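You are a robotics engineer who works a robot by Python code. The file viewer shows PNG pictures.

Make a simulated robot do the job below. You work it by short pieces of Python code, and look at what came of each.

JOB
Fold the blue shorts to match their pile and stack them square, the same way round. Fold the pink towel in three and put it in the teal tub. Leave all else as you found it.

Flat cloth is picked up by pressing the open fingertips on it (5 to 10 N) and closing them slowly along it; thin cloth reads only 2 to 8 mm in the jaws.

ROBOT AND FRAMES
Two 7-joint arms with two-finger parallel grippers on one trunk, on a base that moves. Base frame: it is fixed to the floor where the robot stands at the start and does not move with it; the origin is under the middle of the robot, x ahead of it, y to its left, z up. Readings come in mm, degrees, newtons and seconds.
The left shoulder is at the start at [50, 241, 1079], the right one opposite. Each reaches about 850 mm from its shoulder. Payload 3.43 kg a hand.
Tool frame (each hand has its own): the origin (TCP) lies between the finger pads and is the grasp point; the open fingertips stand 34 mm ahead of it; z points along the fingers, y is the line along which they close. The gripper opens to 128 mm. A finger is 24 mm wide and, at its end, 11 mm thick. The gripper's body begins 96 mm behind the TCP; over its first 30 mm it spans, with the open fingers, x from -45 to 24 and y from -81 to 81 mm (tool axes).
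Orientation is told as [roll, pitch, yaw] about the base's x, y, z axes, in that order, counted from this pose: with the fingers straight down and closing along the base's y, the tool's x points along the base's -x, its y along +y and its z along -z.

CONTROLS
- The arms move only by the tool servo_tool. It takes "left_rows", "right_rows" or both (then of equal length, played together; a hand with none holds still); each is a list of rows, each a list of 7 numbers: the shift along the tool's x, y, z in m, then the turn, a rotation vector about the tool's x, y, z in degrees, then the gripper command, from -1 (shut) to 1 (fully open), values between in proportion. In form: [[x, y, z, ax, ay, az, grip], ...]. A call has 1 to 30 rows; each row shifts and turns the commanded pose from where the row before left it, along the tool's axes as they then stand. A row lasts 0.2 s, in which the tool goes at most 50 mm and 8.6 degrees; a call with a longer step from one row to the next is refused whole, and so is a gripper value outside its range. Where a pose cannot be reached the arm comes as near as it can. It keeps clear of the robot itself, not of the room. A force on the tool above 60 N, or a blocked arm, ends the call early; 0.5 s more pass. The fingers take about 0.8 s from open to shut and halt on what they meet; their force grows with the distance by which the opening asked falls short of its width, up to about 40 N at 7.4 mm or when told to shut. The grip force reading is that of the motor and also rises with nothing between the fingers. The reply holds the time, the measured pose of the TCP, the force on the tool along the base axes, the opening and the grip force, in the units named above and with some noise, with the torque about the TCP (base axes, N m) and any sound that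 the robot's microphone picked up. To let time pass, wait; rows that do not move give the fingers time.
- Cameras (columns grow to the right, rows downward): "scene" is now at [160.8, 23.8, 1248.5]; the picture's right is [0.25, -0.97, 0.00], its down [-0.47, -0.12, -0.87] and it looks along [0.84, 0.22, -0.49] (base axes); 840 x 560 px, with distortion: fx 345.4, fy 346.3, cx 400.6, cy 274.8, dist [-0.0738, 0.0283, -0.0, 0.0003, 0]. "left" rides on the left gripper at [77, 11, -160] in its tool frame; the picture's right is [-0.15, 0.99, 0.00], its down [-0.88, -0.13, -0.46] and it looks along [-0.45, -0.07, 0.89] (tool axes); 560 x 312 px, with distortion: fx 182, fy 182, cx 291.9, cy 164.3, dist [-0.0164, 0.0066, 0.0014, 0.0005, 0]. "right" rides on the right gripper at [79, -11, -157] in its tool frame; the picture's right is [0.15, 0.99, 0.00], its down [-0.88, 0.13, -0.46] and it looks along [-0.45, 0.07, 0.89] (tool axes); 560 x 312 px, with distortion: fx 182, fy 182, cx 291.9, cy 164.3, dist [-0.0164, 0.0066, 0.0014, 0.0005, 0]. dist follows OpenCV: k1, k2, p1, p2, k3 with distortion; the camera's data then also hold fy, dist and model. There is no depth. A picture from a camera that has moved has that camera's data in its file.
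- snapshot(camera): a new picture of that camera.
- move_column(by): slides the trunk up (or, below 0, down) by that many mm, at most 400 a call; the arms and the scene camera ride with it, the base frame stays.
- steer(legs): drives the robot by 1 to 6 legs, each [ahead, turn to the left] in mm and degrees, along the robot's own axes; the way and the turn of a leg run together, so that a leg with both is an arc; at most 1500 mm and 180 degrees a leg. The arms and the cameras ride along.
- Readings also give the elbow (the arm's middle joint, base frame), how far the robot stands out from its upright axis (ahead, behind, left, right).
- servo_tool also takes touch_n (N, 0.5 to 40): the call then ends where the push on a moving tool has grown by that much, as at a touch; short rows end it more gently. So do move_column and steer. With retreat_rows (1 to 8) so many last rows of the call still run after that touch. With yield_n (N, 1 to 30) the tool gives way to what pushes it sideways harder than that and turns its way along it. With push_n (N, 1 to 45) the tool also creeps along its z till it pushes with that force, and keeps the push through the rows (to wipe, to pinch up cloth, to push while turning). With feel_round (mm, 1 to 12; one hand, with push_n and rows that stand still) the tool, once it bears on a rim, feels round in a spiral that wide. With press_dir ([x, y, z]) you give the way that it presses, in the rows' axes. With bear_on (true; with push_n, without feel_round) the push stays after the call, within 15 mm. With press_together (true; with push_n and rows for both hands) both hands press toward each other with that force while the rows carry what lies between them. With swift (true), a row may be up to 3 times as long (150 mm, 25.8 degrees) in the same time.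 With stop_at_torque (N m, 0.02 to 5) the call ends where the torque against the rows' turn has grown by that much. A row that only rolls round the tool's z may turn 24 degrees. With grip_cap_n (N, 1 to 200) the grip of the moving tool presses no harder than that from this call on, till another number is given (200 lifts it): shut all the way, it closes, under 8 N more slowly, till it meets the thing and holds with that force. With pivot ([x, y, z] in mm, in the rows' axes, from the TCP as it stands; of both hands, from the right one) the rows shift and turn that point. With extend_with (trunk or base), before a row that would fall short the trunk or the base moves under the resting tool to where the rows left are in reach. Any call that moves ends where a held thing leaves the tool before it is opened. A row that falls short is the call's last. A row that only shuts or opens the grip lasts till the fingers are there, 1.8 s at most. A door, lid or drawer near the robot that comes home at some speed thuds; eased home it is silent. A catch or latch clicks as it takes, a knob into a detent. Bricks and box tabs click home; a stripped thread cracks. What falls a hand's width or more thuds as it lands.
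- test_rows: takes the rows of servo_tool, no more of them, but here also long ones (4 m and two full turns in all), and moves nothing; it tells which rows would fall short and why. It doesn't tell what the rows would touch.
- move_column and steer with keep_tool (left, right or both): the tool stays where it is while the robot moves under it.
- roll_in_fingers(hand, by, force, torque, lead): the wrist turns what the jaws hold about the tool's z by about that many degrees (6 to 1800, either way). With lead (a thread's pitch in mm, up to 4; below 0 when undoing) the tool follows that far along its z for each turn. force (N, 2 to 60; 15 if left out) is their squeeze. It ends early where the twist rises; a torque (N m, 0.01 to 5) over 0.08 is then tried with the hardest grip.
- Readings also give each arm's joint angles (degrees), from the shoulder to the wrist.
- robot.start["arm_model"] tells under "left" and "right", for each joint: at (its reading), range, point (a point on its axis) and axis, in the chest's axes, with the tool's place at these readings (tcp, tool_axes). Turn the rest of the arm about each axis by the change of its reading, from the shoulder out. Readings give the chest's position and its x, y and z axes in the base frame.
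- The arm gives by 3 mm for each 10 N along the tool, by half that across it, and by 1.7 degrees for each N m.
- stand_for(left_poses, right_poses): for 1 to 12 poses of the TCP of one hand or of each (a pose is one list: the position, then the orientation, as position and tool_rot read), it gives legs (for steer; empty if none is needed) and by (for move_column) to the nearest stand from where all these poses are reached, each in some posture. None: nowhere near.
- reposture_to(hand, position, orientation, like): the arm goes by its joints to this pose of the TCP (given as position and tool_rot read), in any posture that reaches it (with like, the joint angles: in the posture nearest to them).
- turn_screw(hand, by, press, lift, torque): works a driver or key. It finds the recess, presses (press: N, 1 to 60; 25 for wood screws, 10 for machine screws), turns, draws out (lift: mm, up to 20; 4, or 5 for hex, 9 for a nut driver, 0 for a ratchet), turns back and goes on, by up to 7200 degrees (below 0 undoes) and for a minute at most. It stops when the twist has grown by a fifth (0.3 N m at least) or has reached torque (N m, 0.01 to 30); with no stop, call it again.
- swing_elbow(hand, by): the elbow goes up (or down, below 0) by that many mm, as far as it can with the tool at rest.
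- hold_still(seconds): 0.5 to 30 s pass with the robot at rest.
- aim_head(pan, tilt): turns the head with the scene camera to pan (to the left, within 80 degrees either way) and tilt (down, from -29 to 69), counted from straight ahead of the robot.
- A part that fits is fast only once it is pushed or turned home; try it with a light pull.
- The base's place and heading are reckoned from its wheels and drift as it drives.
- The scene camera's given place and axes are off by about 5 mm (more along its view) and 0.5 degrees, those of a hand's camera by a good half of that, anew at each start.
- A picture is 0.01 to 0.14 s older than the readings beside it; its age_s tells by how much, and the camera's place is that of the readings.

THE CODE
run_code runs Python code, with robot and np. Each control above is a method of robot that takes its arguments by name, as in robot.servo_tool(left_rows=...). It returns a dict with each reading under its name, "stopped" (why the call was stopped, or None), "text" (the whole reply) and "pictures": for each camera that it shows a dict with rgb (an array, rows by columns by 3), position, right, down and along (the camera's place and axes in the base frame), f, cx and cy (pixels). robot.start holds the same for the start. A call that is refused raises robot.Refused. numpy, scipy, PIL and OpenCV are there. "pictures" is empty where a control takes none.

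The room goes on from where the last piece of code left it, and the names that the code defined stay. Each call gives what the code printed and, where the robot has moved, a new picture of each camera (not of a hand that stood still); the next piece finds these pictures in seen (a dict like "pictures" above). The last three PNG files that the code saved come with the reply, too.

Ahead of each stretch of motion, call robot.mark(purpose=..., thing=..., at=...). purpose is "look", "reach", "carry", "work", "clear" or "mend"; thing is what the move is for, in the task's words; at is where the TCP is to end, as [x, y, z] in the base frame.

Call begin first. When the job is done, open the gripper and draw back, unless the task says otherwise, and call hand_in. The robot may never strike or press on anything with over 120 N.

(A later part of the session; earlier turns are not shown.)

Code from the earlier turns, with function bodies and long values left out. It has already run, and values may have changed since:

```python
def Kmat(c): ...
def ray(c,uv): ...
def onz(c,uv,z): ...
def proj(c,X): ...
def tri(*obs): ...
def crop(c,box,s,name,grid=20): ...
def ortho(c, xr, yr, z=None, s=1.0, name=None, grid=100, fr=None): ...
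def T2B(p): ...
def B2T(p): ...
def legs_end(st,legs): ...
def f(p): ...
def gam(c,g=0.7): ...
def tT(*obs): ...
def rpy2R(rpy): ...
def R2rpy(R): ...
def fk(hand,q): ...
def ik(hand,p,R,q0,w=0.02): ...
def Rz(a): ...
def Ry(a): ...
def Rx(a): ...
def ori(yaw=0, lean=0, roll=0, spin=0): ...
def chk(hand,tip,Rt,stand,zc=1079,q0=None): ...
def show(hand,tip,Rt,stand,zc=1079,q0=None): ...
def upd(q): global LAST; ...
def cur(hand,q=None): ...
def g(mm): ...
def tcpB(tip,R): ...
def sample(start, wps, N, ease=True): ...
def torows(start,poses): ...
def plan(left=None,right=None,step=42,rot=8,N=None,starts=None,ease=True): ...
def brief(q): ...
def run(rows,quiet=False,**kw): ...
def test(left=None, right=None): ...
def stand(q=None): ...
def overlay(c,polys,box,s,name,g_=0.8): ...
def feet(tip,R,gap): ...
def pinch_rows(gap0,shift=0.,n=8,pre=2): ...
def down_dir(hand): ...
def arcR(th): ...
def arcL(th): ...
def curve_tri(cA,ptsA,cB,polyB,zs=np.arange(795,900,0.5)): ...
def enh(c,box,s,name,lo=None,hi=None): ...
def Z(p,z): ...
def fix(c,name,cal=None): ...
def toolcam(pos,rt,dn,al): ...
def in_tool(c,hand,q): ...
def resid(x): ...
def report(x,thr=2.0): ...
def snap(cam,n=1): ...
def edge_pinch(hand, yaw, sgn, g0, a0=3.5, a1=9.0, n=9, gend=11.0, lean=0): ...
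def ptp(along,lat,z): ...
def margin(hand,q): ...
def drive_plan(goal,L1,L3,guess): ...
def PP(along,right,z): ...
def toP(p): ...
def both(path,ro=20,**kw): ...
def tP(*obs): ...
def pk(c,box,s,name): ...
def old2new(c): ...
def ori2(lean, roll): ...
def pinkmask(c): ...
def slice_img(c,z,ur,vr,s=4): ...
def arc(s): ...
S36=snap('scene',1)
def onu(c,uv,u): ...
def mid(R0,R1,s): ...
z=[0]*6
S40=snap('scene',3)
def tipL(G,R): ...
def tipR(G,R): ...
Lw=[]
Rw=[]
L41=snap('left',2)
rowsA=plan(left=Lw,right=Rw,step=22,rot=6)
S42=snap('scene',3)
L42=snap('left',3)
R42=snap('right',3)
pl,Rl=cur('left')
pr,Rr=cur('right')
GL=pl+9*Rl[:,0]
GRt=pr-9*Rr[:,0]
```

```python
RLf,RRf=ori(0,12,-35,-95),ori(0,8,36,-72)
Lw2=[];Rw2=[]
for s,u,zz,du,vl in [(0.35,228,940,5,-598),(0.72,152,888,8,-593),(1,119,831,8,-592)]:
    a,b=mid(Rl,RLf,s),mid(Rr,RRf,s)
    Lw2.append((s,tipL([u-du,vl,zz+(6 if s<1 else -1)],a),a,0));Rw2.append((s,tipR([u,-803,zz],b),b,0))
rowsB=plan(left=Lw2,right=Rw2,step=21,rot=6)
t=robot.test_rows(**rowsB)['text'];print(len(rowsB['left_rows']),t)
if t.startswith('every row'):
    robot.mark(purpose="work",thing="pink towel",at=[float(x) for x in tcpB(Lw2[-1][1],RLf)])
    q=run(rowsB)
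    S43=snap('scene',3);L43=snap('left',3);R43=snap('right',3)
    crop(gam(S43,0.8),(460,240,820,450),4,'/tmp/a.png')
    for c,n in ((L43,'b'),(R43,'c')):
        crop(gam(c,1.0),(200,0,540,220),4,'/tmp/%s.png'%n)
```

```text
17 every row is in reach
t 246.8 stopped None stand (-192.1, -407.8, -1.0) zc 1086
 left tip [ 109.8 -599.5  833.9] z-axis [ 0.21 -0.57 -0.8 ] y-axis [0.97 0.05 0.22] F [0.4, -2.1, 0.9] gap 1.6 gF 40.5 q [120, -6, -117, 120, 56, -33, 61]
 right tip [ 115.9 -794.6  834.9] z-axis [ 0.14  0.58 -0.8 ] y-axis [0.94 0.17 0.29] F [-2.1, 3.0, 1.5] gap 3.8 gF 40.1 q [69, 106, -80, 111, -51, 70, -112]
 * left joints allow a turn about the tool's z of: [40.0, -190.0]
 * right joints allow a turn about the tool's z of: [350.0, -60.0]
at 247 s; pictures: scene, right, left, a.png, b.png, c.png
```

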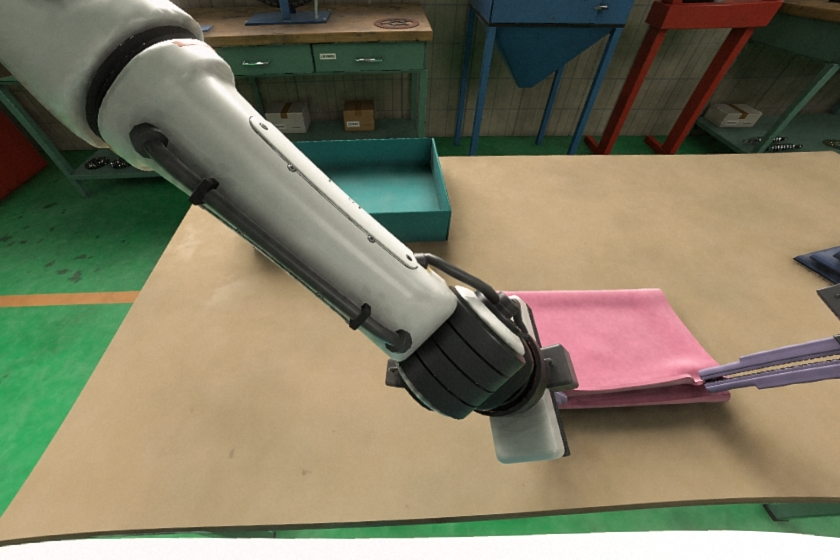

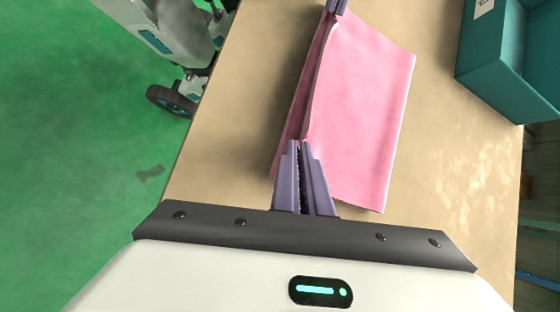

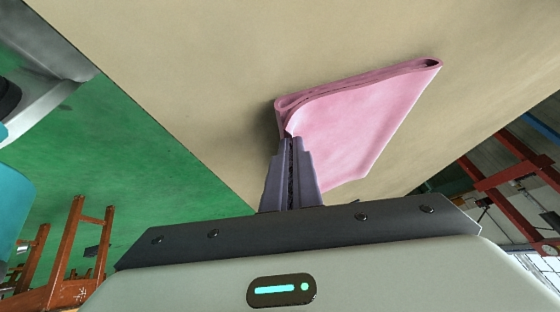

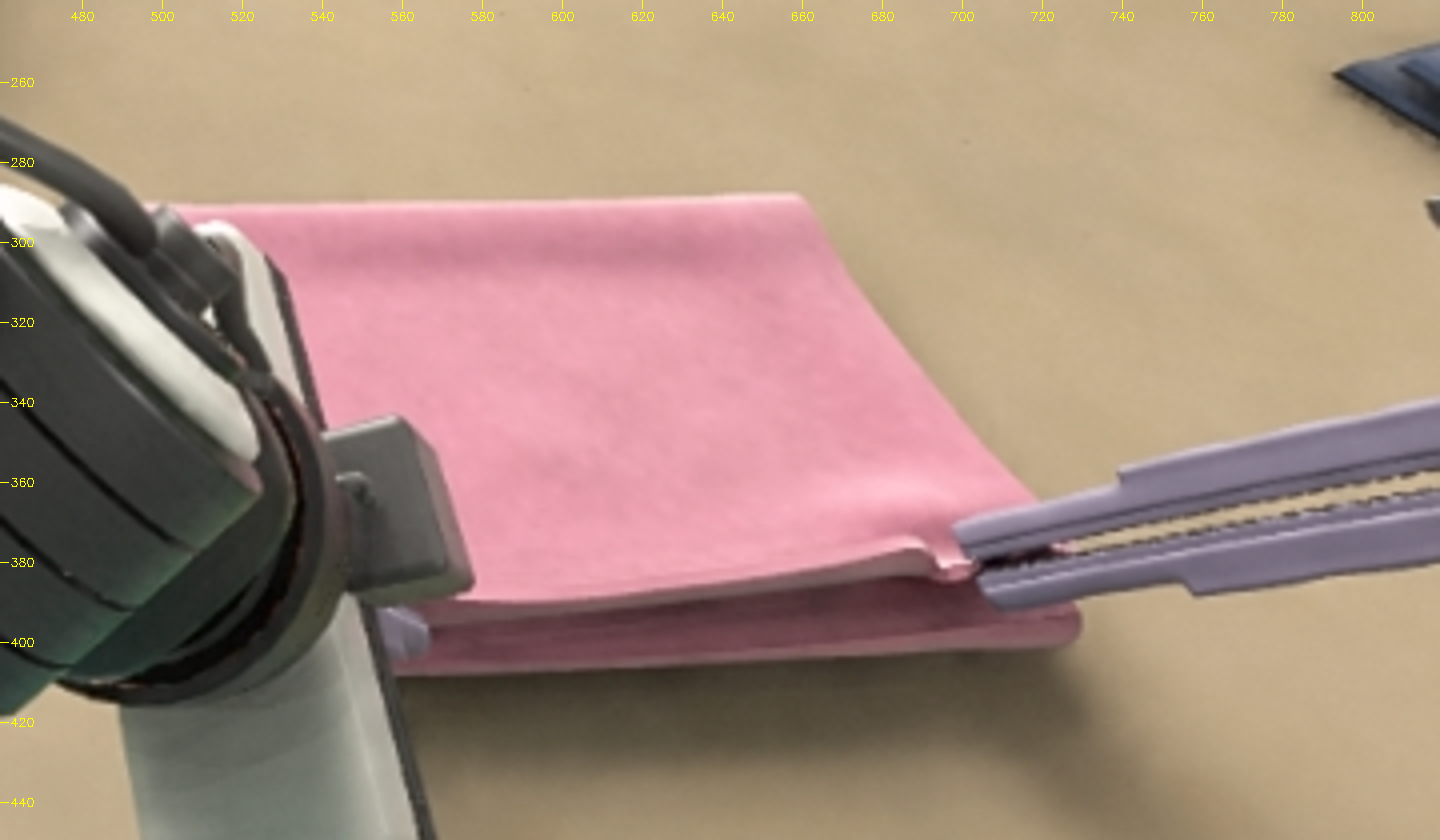

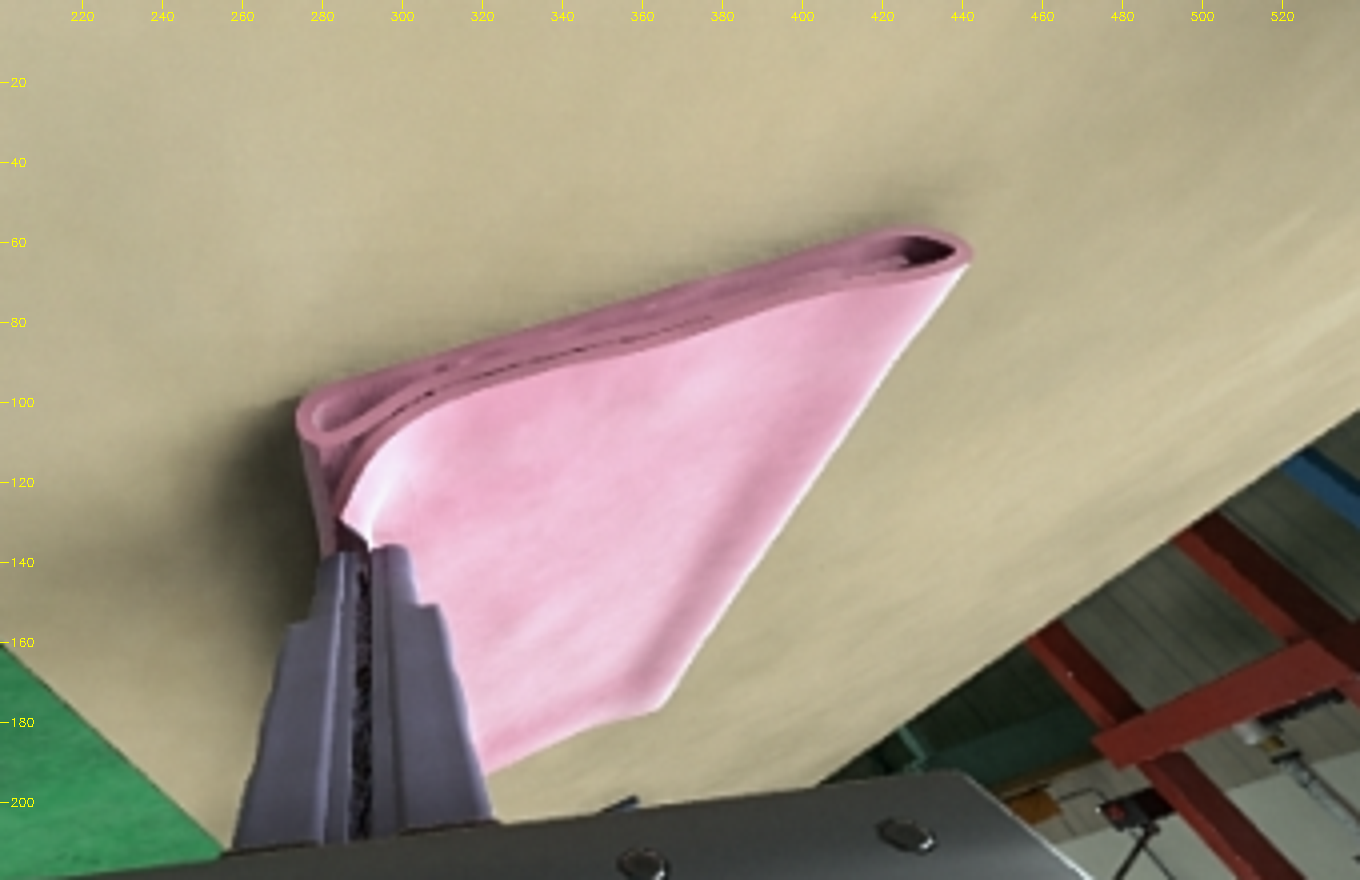

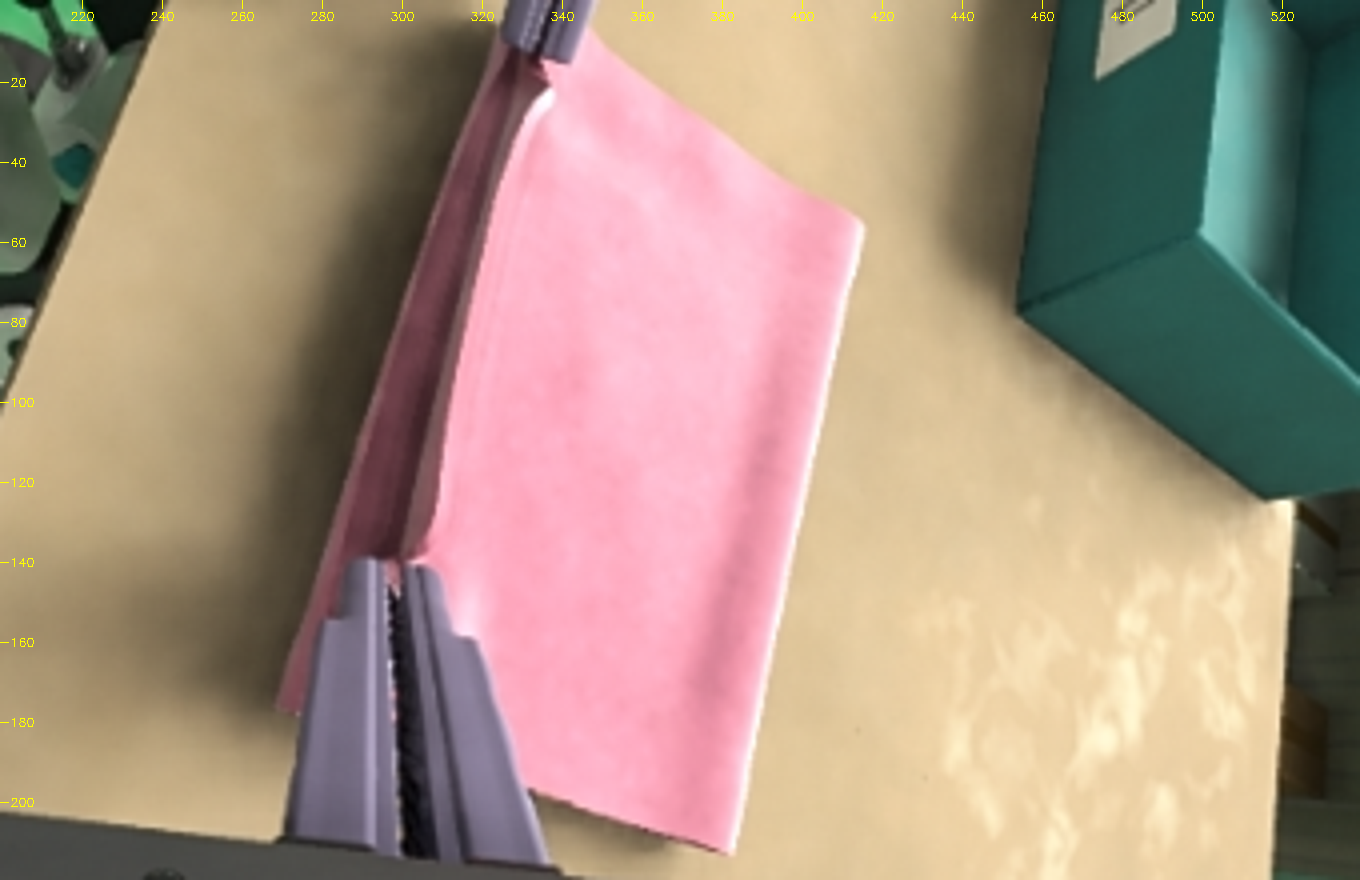

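```python
print('far L',tT((L43,(442,63)),(R43,(415.5,56))),'far R',tT((S43,(660,289)),(R43,(383,213)),(L43,(364.5,177))))
print('near R',tT((S43,(730,396)),(R43,(268.5,177))))
print('near L', [B2T(onz(L43,(273.5,103),zz)).round(0) for zz in (808,812,816)])
print('corner L', [B2T(onz(L43,(284.5,129),zz)).round(0) for zz in (828,832,836)])
curve_tri(S43,[(600,391.5),(620,389.5),(645,386),(670,382),(688,378.5)],R43,[(334,25),(326,38),(321,52),(316,70),(312,90),(308,110),(304,130)],np.arange(805,860,0.5))
for zz in (803,808,813):
    print(zz,[B2T(onz(L43,p,zz)).round(0)[:2] for p in [(330,84.5),(370,72.5),(400,63)]],[B2T(onz(L43,p,zz)).round(0)[:2] for p in [(330,93.5),(370,83),(400,74.5)]])
```

```text
far L (array([ 280., -554.,  820.]), [1.3, 1.3]) far R (array([ 275., -831.,  822.]), [0.9, 0.8, 1.6])
near R (array([ 101., -832.,  818.]), [2.0, 2.0])
near L [array([ 100., -554.,  808.]), array([ 100., -551.,  812.]), array([  99., -547.,  816.])]
corner L [array([ 104., -573.,  828.]), array([ 103., -568.,  832.]), array([ 102., -563.,  836.])]
(600, 391.5) [ 111. -657.  833.] 0.1
(620, 389.5) [ 122. -700.  810.] 0.0
(645, 386) [ 122. -730.  816.] 0.0
(670, 382) [ 124. -763.  821.] 0.3
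(688, 378.5) [ 118. -771.  842.] 2.0
803 [array([ 162., -556.]), array([ 207., -554.]), array([ 241., -553.])] [array([ 163., -567.]), array([ 211., -569.]), array([ 249., -568.])]
808 [array([ 159., -551.]), array([ 202., -550.]), array([ 235., -548.])] [array([ 161., -563.]), array([ 207., -564.]), array([ 243., -564.])]
813 [array([ 157., -547.]), array([ 198., -546.]), array([ 230., -544.])] [array([ 158., -558.]), array([ 203., -559.]), array([ 237., -559.])]
at 247 s; pictures: none, as the robot has not moved
```

```python
pl,Rl=cur('left');pr,Rr=cur('right')
RLe,RRe=ori2(8,-6),ori2(8,0)
eL,eR=np.array([116,-585,852.]),np.array([116,-803,852.])
st0={'left':(pl,Rl,22),'right':(pr,Rr,22)}
rows=plan(left=[(0.4,pl+[-3,3,20],mid(Rl,RLe,0.25),32),(1,eL,RLe,48)],right=[(0.4,pr+[-3,-3,20],mid(Rr,RRe,0.25),32),(1,eR,RRe,48)],starts=st0,step=20,rot=7.5)
for k in rows: rows[k]=[z+[g(22)]]+rows[k]
r2={k:v+[list(Rk.T@np.array([0,0,-0.048]))+[0,0,0,g(48)]] for (k,v),Rk in zip(rows.items(),(RLe,RRe))}
t=robot.test_rows(**r2)['text'];print(list(rows),len(rows['left_rows']),t)
if t.startswith('every row'):
    robot.mark(purpose="reach",thing="pink towel",at=[float(x) for x in tcpB(Z(eL,806),RLe)])
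    q=run(rows)
    S44=snap('scene',3);L44=snap('left',3);R44=snap('right',3)
    crop(gam(S44,0.8),(460,240,820,450),4,'/tmp/a.png')
    for c,n in ((L44,'b'),(R44,'c')):
        crop(gam(c,1.0),(200,0,540,220),4,'/tmp/%s.png'%n)
```

```text
['left_rows', 'right_rows'] 9 every row is in reach
t 250.3 stopped None stand (-192.1, -407.8, -1.0) zc 1086
 left tip [ 116.6 -585.1  852. ] z-axis [ 0.14 -0.09 -0.99] y-axis [ 0.99 -0.01  0.14] F [1.8, -0.2, 2.1] gap 47.7 gF 0.0 q [103, -14, -94, 93, 93, -80, 18]
 right tip [ 116.  -803.5  852. ] z-axis [ 0.14 -0.   -0.99] y-axis [0.99 0.   0.14] F [-0.9, 2.9, 2.3] gap 47.9 gF 0.0 q [64, 99, -58, 134, -88, 85, -55]
 * left joints allow a turn about the tool's z of: [190.0, -150.0]
 * right joints allow a turn about the tool's z of: [220.0, -110.0]
at 250 s; pictures: scene, right, left, a.png, b.png, c.png
```

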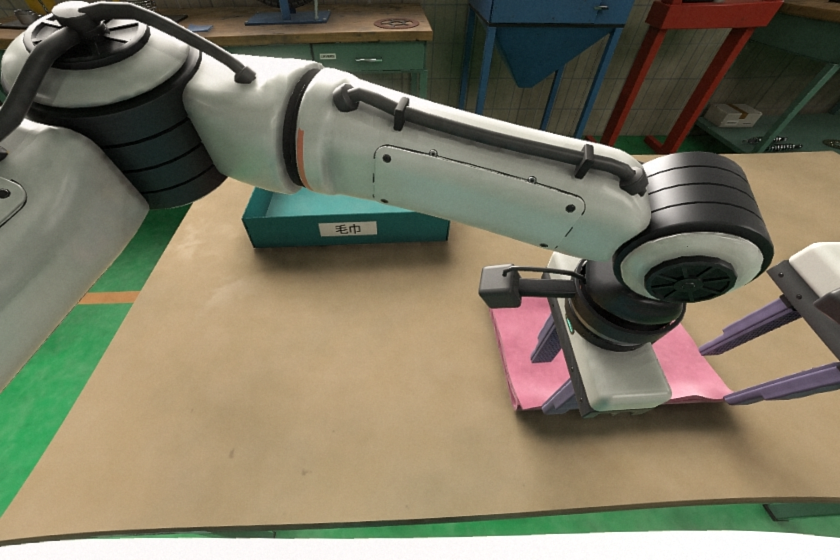

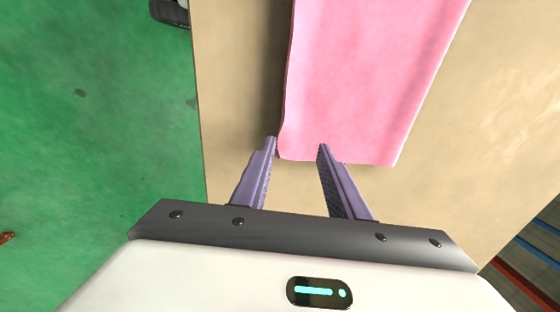

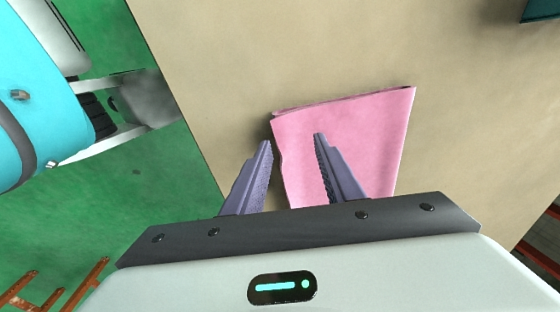

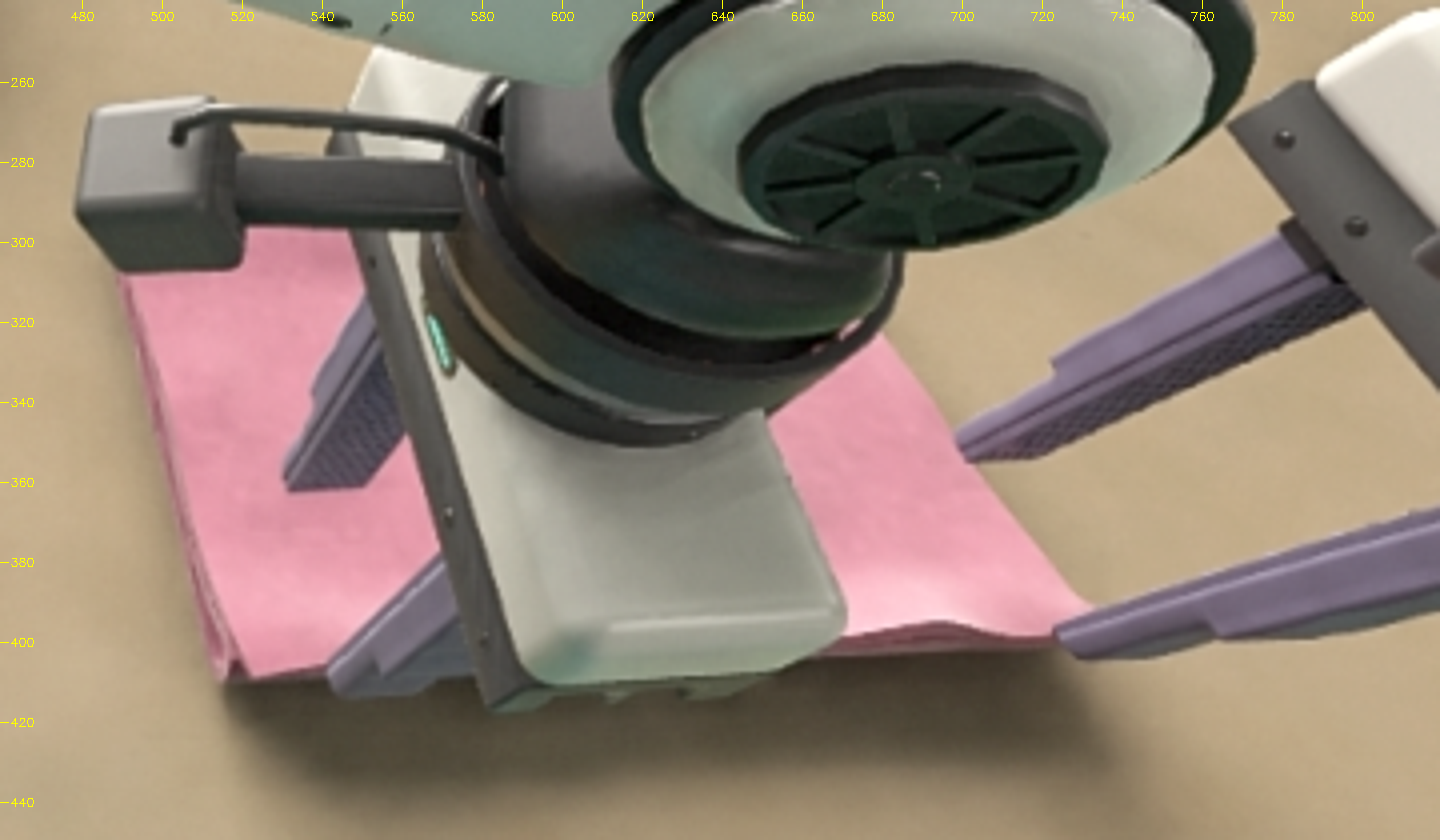

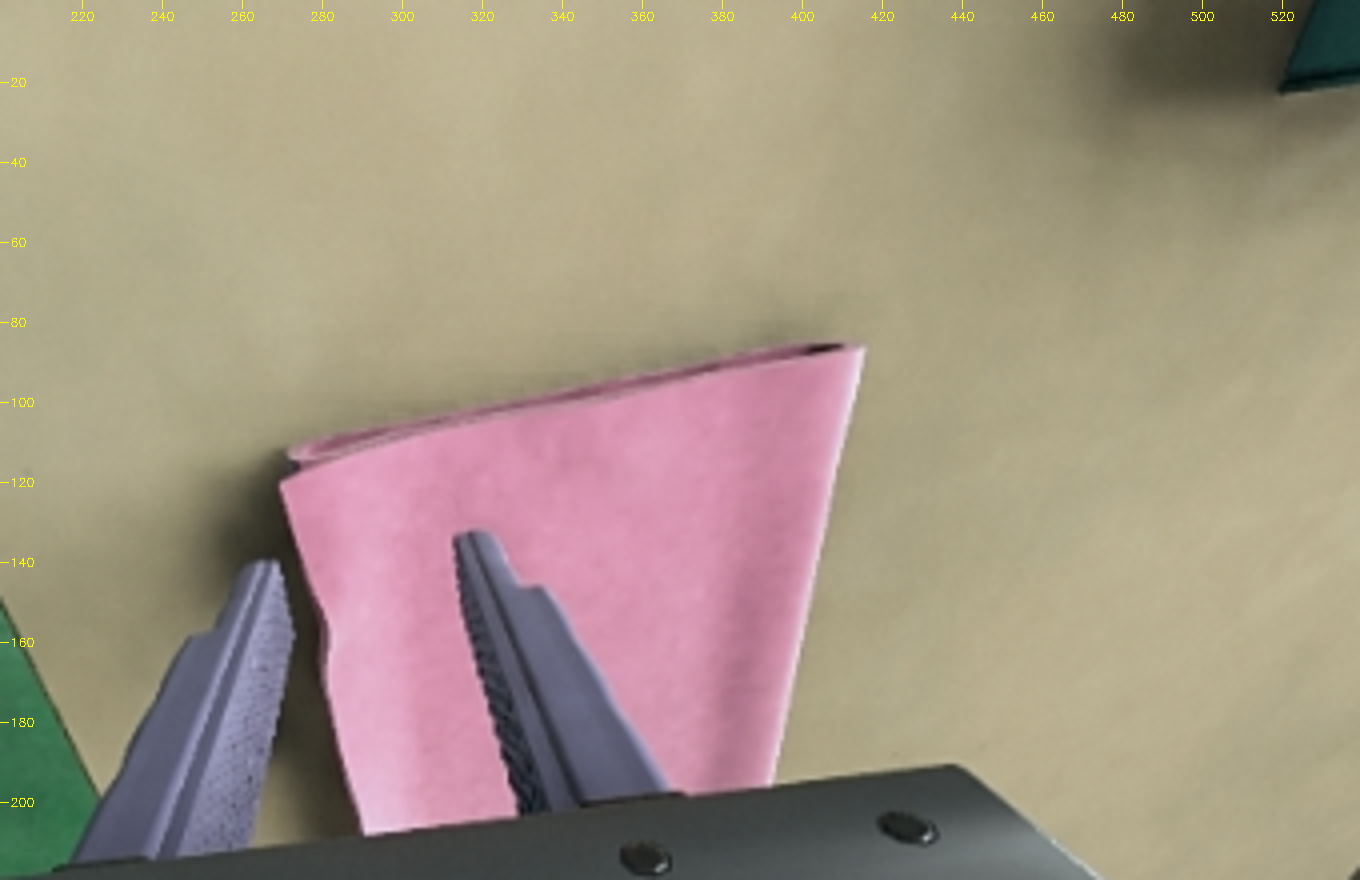

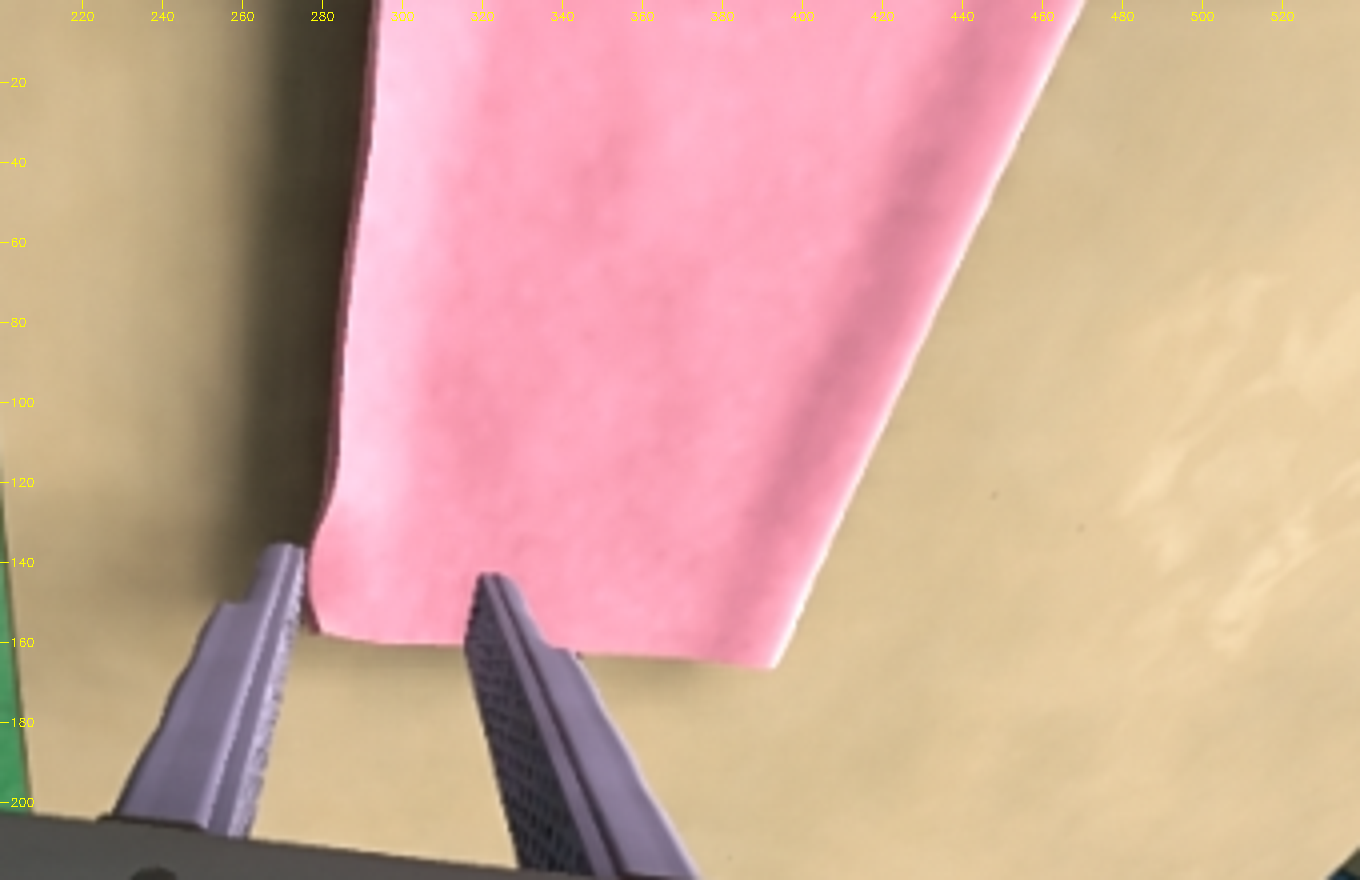

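```python
print('topL',tT((S44,(522,408.5)),(L44,(269.5,120))),'foldL',tT((S44,(515,407)),(L44,(271.5,113))))
print('R edge',[B2T(onz(R44,p,827)).round(0) for p in [(279,157),(276.5,143),(282,115),(286,60),(291,5)]])
print('L edge',[B2T(onz(L44,p,827)).round(0) for p in [(275,138),(280,156),(281,175),(289,205)]])
print('far',[B2T(onz(R44,p,818)).round(0) for p in [(393.5,166),(440,62)]],B2T(onz(L44,(415.5,86),818)).round(0))
crop(gam(S40,0.7),(230,120,470,260),6,'/tmp/a.png',grid=10)
crop(gam(S42,0.7),(230,120,470,260),6,'/tmp/a.png',grid=10)
crop(gam(S36,0.7),(250,170,460,300),7,'/tmp/b.png',grid=10)
```

```text
topL (array([  96., -556.,  831.]), [0.0, 0.0]) foldL (array([  99., -550.,  826.]), [0.1, 0.1])
R edge [array([ 102., -827.,  827.]), array([  96., -808.,  827.]), array([  99., -773.,  827.]), array([  96., -717.,  827.]), array([  95., -672.,  827.])]
L edge [array([  97., -581.,  827.]), array([  99., -608.,  827.]), array([  94., -637.,  827.]), array([  96., -697.,  827.])]
far [array([ 280., -831.,  818.]), array([ 279., -690.,  818.])] [ 282. -554.  818.]
at 250 s; pictures: a.png, b.png
```

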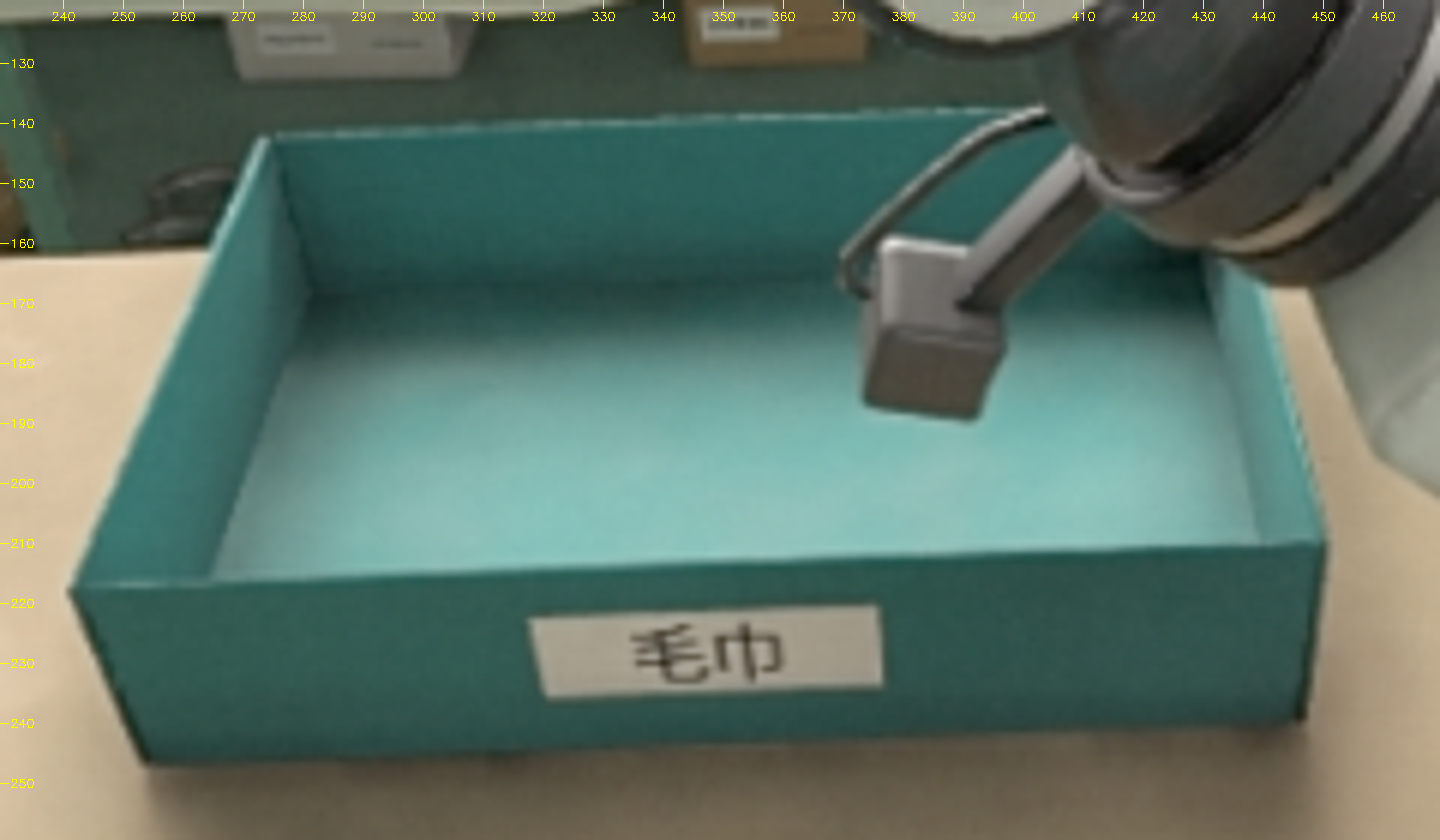

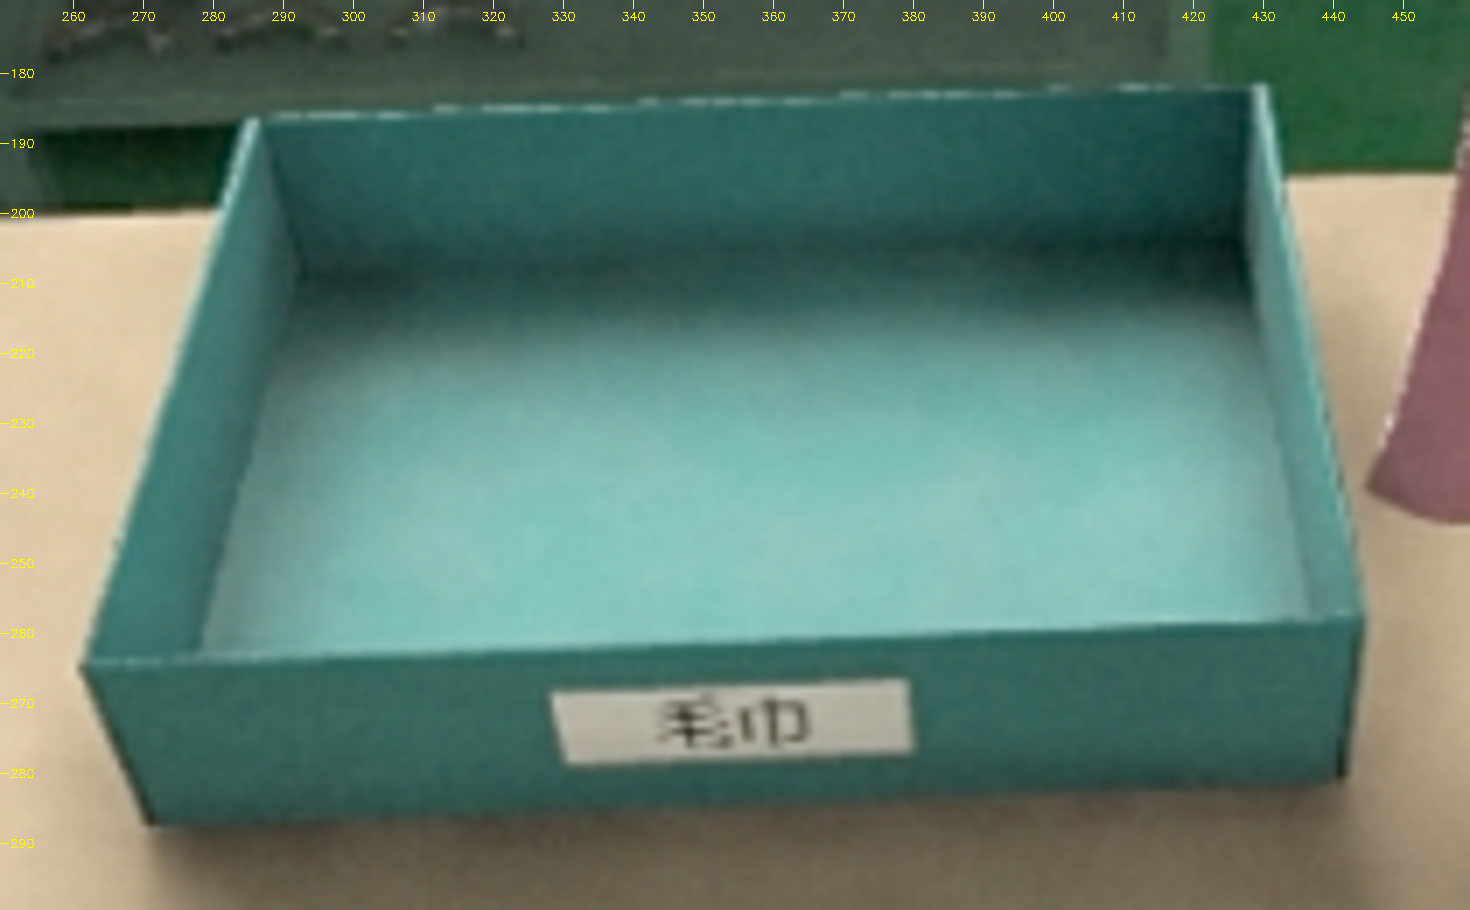

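```python
print('rim',tT((S36,(261.5,264.5)),(S42,(241.5,217.5))),tT((S36,(285.3,186.5)),(S42,(273.5,142.5))))
for zr in (870,874):
    print(zr,[B2T(onz(S36,p,zr)).round(0)[:2] for p in [(261.5,264.5),(444,258),(285.3,186.5),(430,182)]])
print('feet',[B2T(onz(S36,p,800.5)).round(0)[:2] for p in [(270.5,287.3),(441.5,280.5)]])
print('floor',[B2T(onz(S36,p,804)).round(0)[:2] for p in [(292,208),(427.5,203),(278,262),(436.5,257)]])
RLe,RRe=ori2(8,-6),ori2(8,6)
VT=-329
def carry_poses():
    return [(140,-694,812,16),(200,-694,900,25),(280,-690,985,35),(400,-560,1060,48),(590,VT,1050,58),(625,VT,945,55),(560,VT,872,40),(500,VT,824,25)]
cp=carry_poses()
Lp=[([116,-585,806],RLe)]+[([u,v+109,zz],ori2(le,-6)) for u,v,zz,le in cp]
Rp=[([116,-803,806],RRe)]+[([u,v-109,zz],ori2(le,6)) for u,v,zz,le in cp]
test(Lp,Rp)
```

```text
rim (array([ 414., -151.,  871.]), [0.2, 0.2]) (array([ 682., -144.,  870.]), [0.8, 0.8])
870 [array([ 416., -150.]), array([ 421., -506.]), array([ 681., -144.]), array([ 685., -501.])]
874 [array([ 412., -152.]), array([ 417., -505.]), array([ 675., -146.]), array([ 679., -501.])]
feet [array([ 416., -148.]), array([ 423., -507.])]
floor [array([ 682., -145.]), array([ 689., -499.]), array([ 486., -150.]), array([ 490., -503.])]
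every row is in reach
at 250 s; pictures: scene
```

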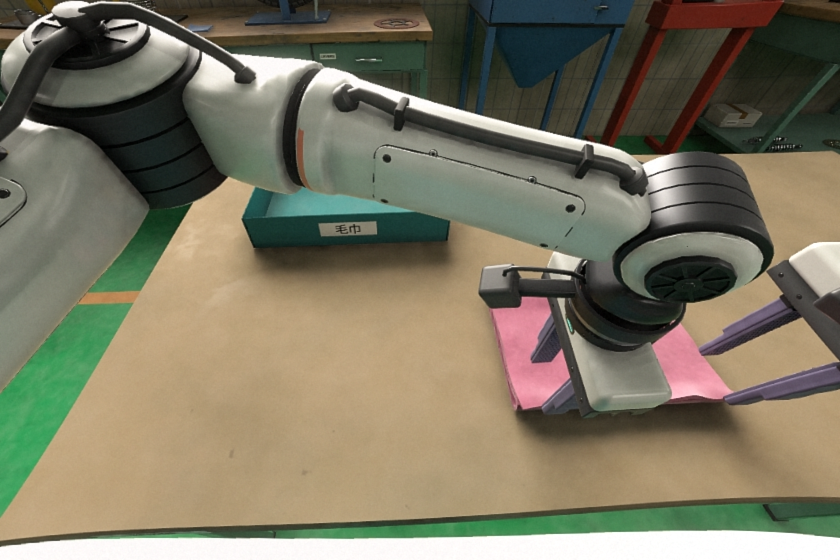

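```python
eL,eR=np.array([114,-586,809.]),np.array([114,-802,809.])
rows=plan(left=[(0.35,[114,-585.5,838],RLe,50),(1,eL,RLe,50)],right=[(0.35,[114,-802.5,838],mid(cur('right')[1],RRe,0.7),50),(1,eR,RRe,50)],step=14)
q=run(rows)
L45=snap('left',2);R45=snap('right',2)
for c,n in ((L45,'b'),(R45,'c')):
    crop(gam(c,1.0),(220,70,460,210),5,'/tmp/%s.png'%n)
```

```text
t 251.8 stopped None stand (-192.1, -407.8, -1.0) zc 1086
 left tip [ 114.1 -585.8  809.7] z-axis [ 0.14 -0.11 -0.98] y-axis [0.99 0.   0.14] F [1.0, -1.3, 4.0] gap 49.6 gF 0.4 q [99, -14, -98, 95, 88, -76, 20]
 right tip [ 114.1 -801.8  809.3] z-axis [ 0.14  0.11 -0.98] y-axis [ 0.99 -0.01  0.14] F [0.3, 1.3, 2.0] gap 49.9 gF 0.1 q [60, 103, -66, 131, -87, 72, -61]
 * left joints allow a turn about the tool's z of: [190.0, -150.0]
 * right joints allow a turn about the tool's z of: [230.0, -110.0]
at 252 s; pictures: scene, right, left, b.png, c.png
```

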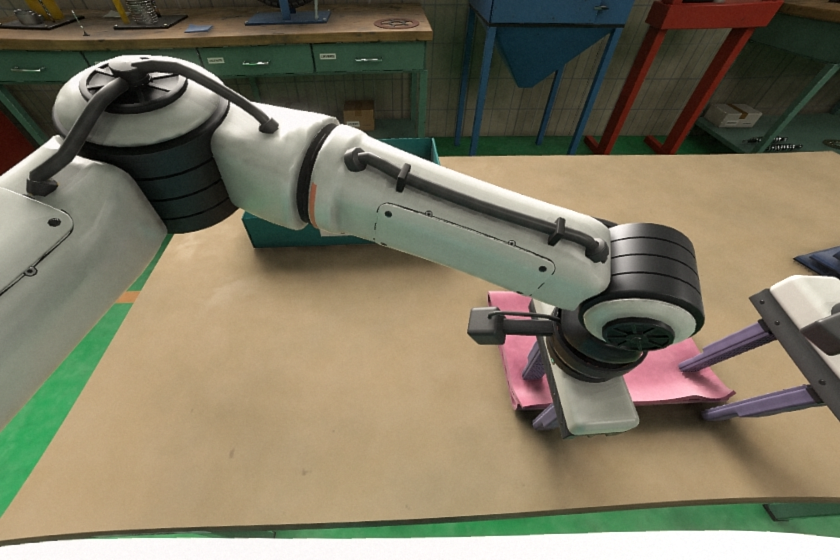

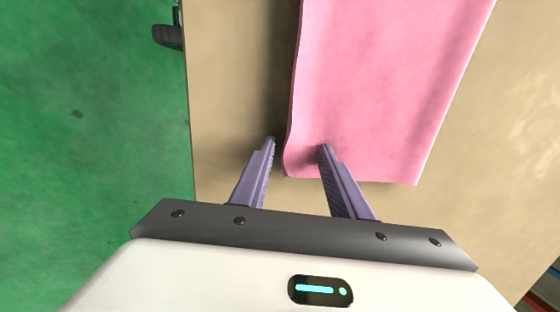

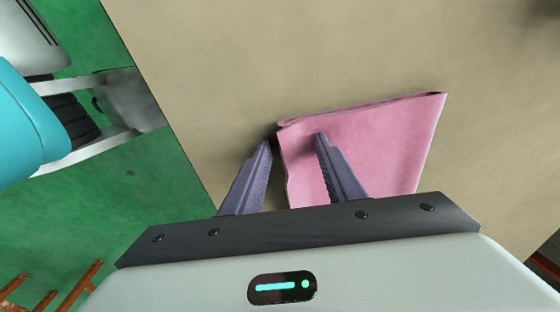

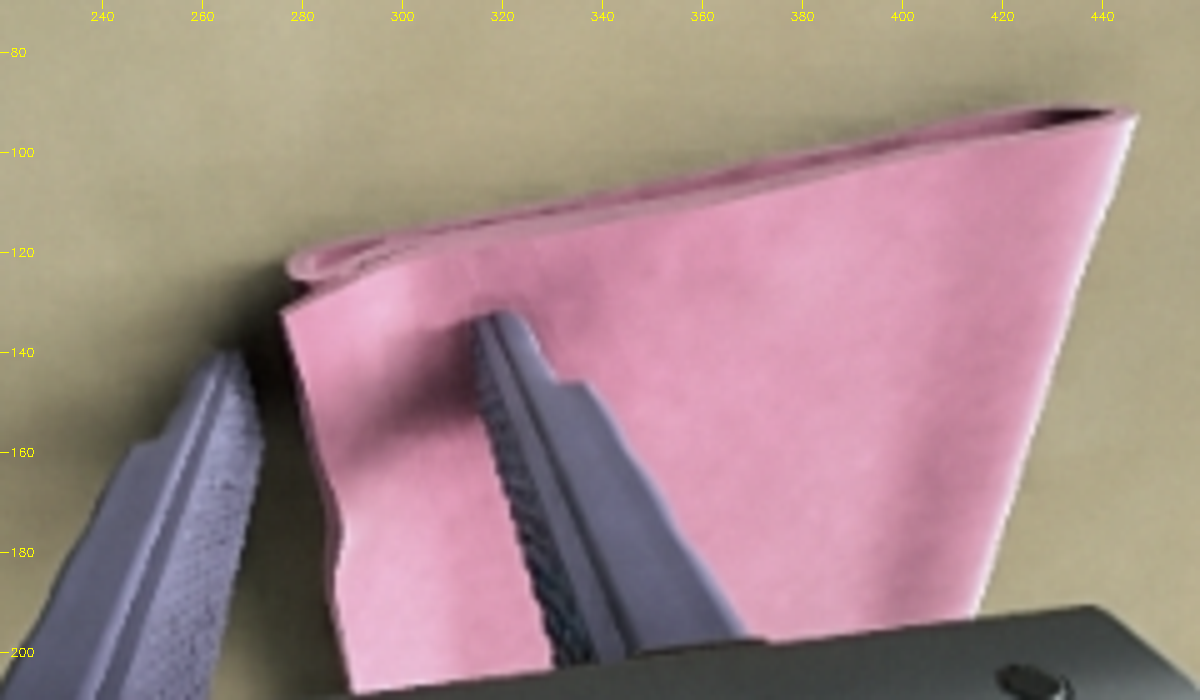

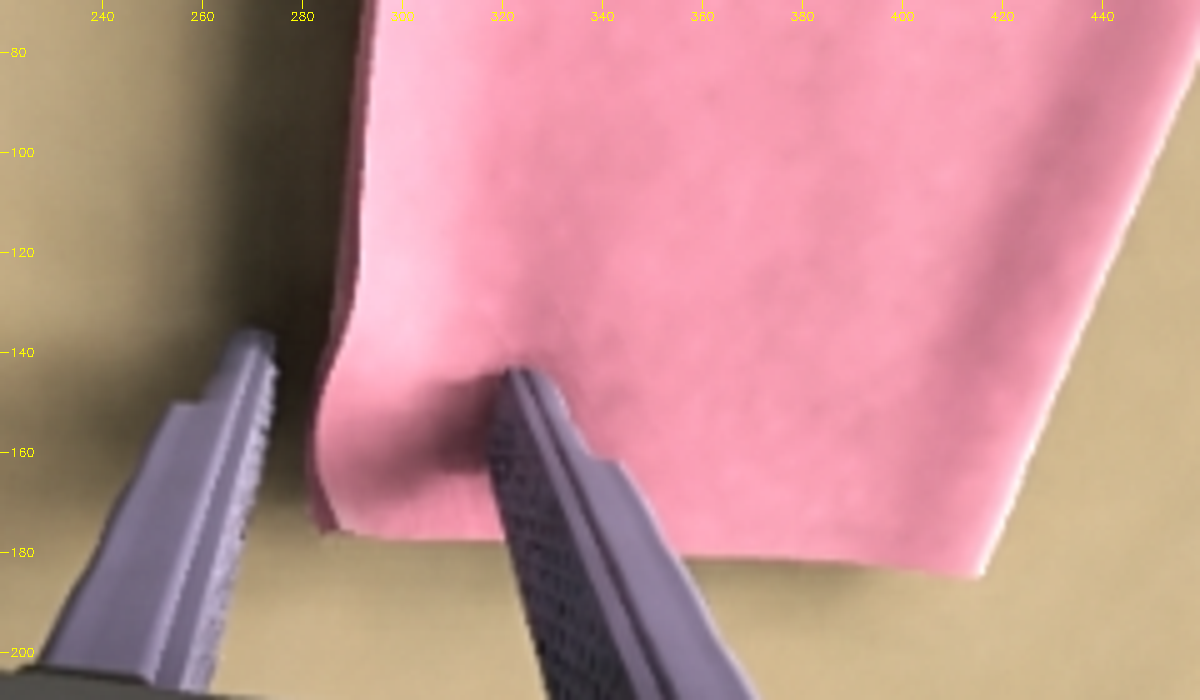

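```python
def edge_u(hand,g0,gend=11.,a1=8.,n=8):
    tip,R=cur(hand);P_in=tip+R[:,1]*g0/2;poses=[]
    cmd=[g0]+list(np.linspace(g0,gend+1,n+1)[1:])+[0,0,0]
    for k,gc in enumerate(cmd):
        ge=max(gend,cmd[max(k-1,0)])
        a=a1*((g0-ge)/(g0-gend))**1.5
        Rk=Ry(-a)@R
        poses.append((P_in-Rk[:,1]*ge/2,Rk,gc))
    return torows((tip,R,g0),poses)
rows={'left_rows':edge_u('left',50),'right_rows':edge_u('right',50)}
t=robot.test_rows(**rows)['text'];print(t)
if t.startswith('every row'):
    q=run(rows,push_n=5)
    L45=snap('left',2);R45=snap('right',2);S45=snap('scene',2)
    crop(gam(S45,0.8),(460,260,820,450),4,'/tmp/a.png')
    for c,n in ((L45,'b'),(R45,'c')):
        crop(gam(c,1.0),(220,70,460,210),5,'/tmp/%s.png'%n)
```

```text
every row is in reach
t 255.1 stopped None stand (-192.1, -407.8, -1.0) zc 1086
 left tip [ 132.6 -586.3  813.7] z-axis [ 0.27 -0.11 -0.96] y-axis [ 0.96 -0.    0.27] F [0.4, -2.1, 7.2] gap 7.6 gF 21.4 q [102, -16, -100, 97, 82, -76, 25]
 right tip [ 133.5 -801.   809.2] z-axis [ 0.27  0.11 -0.96] y-axis [ 0.96 -0.    0.27] F [-1.8, 3.6, 4.5] gap 12.8 gF 38.4 q [59, 106, -68, 134, -92, 62, -61]
 * left joints allow a turn about the tool's z of: [190.0, -150.0]
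 * right joints allow a turn about the tool's z of: [230.0, -110.0]
at 256 s; pictures: scene, right, left, a.png, b.png, c.png
```

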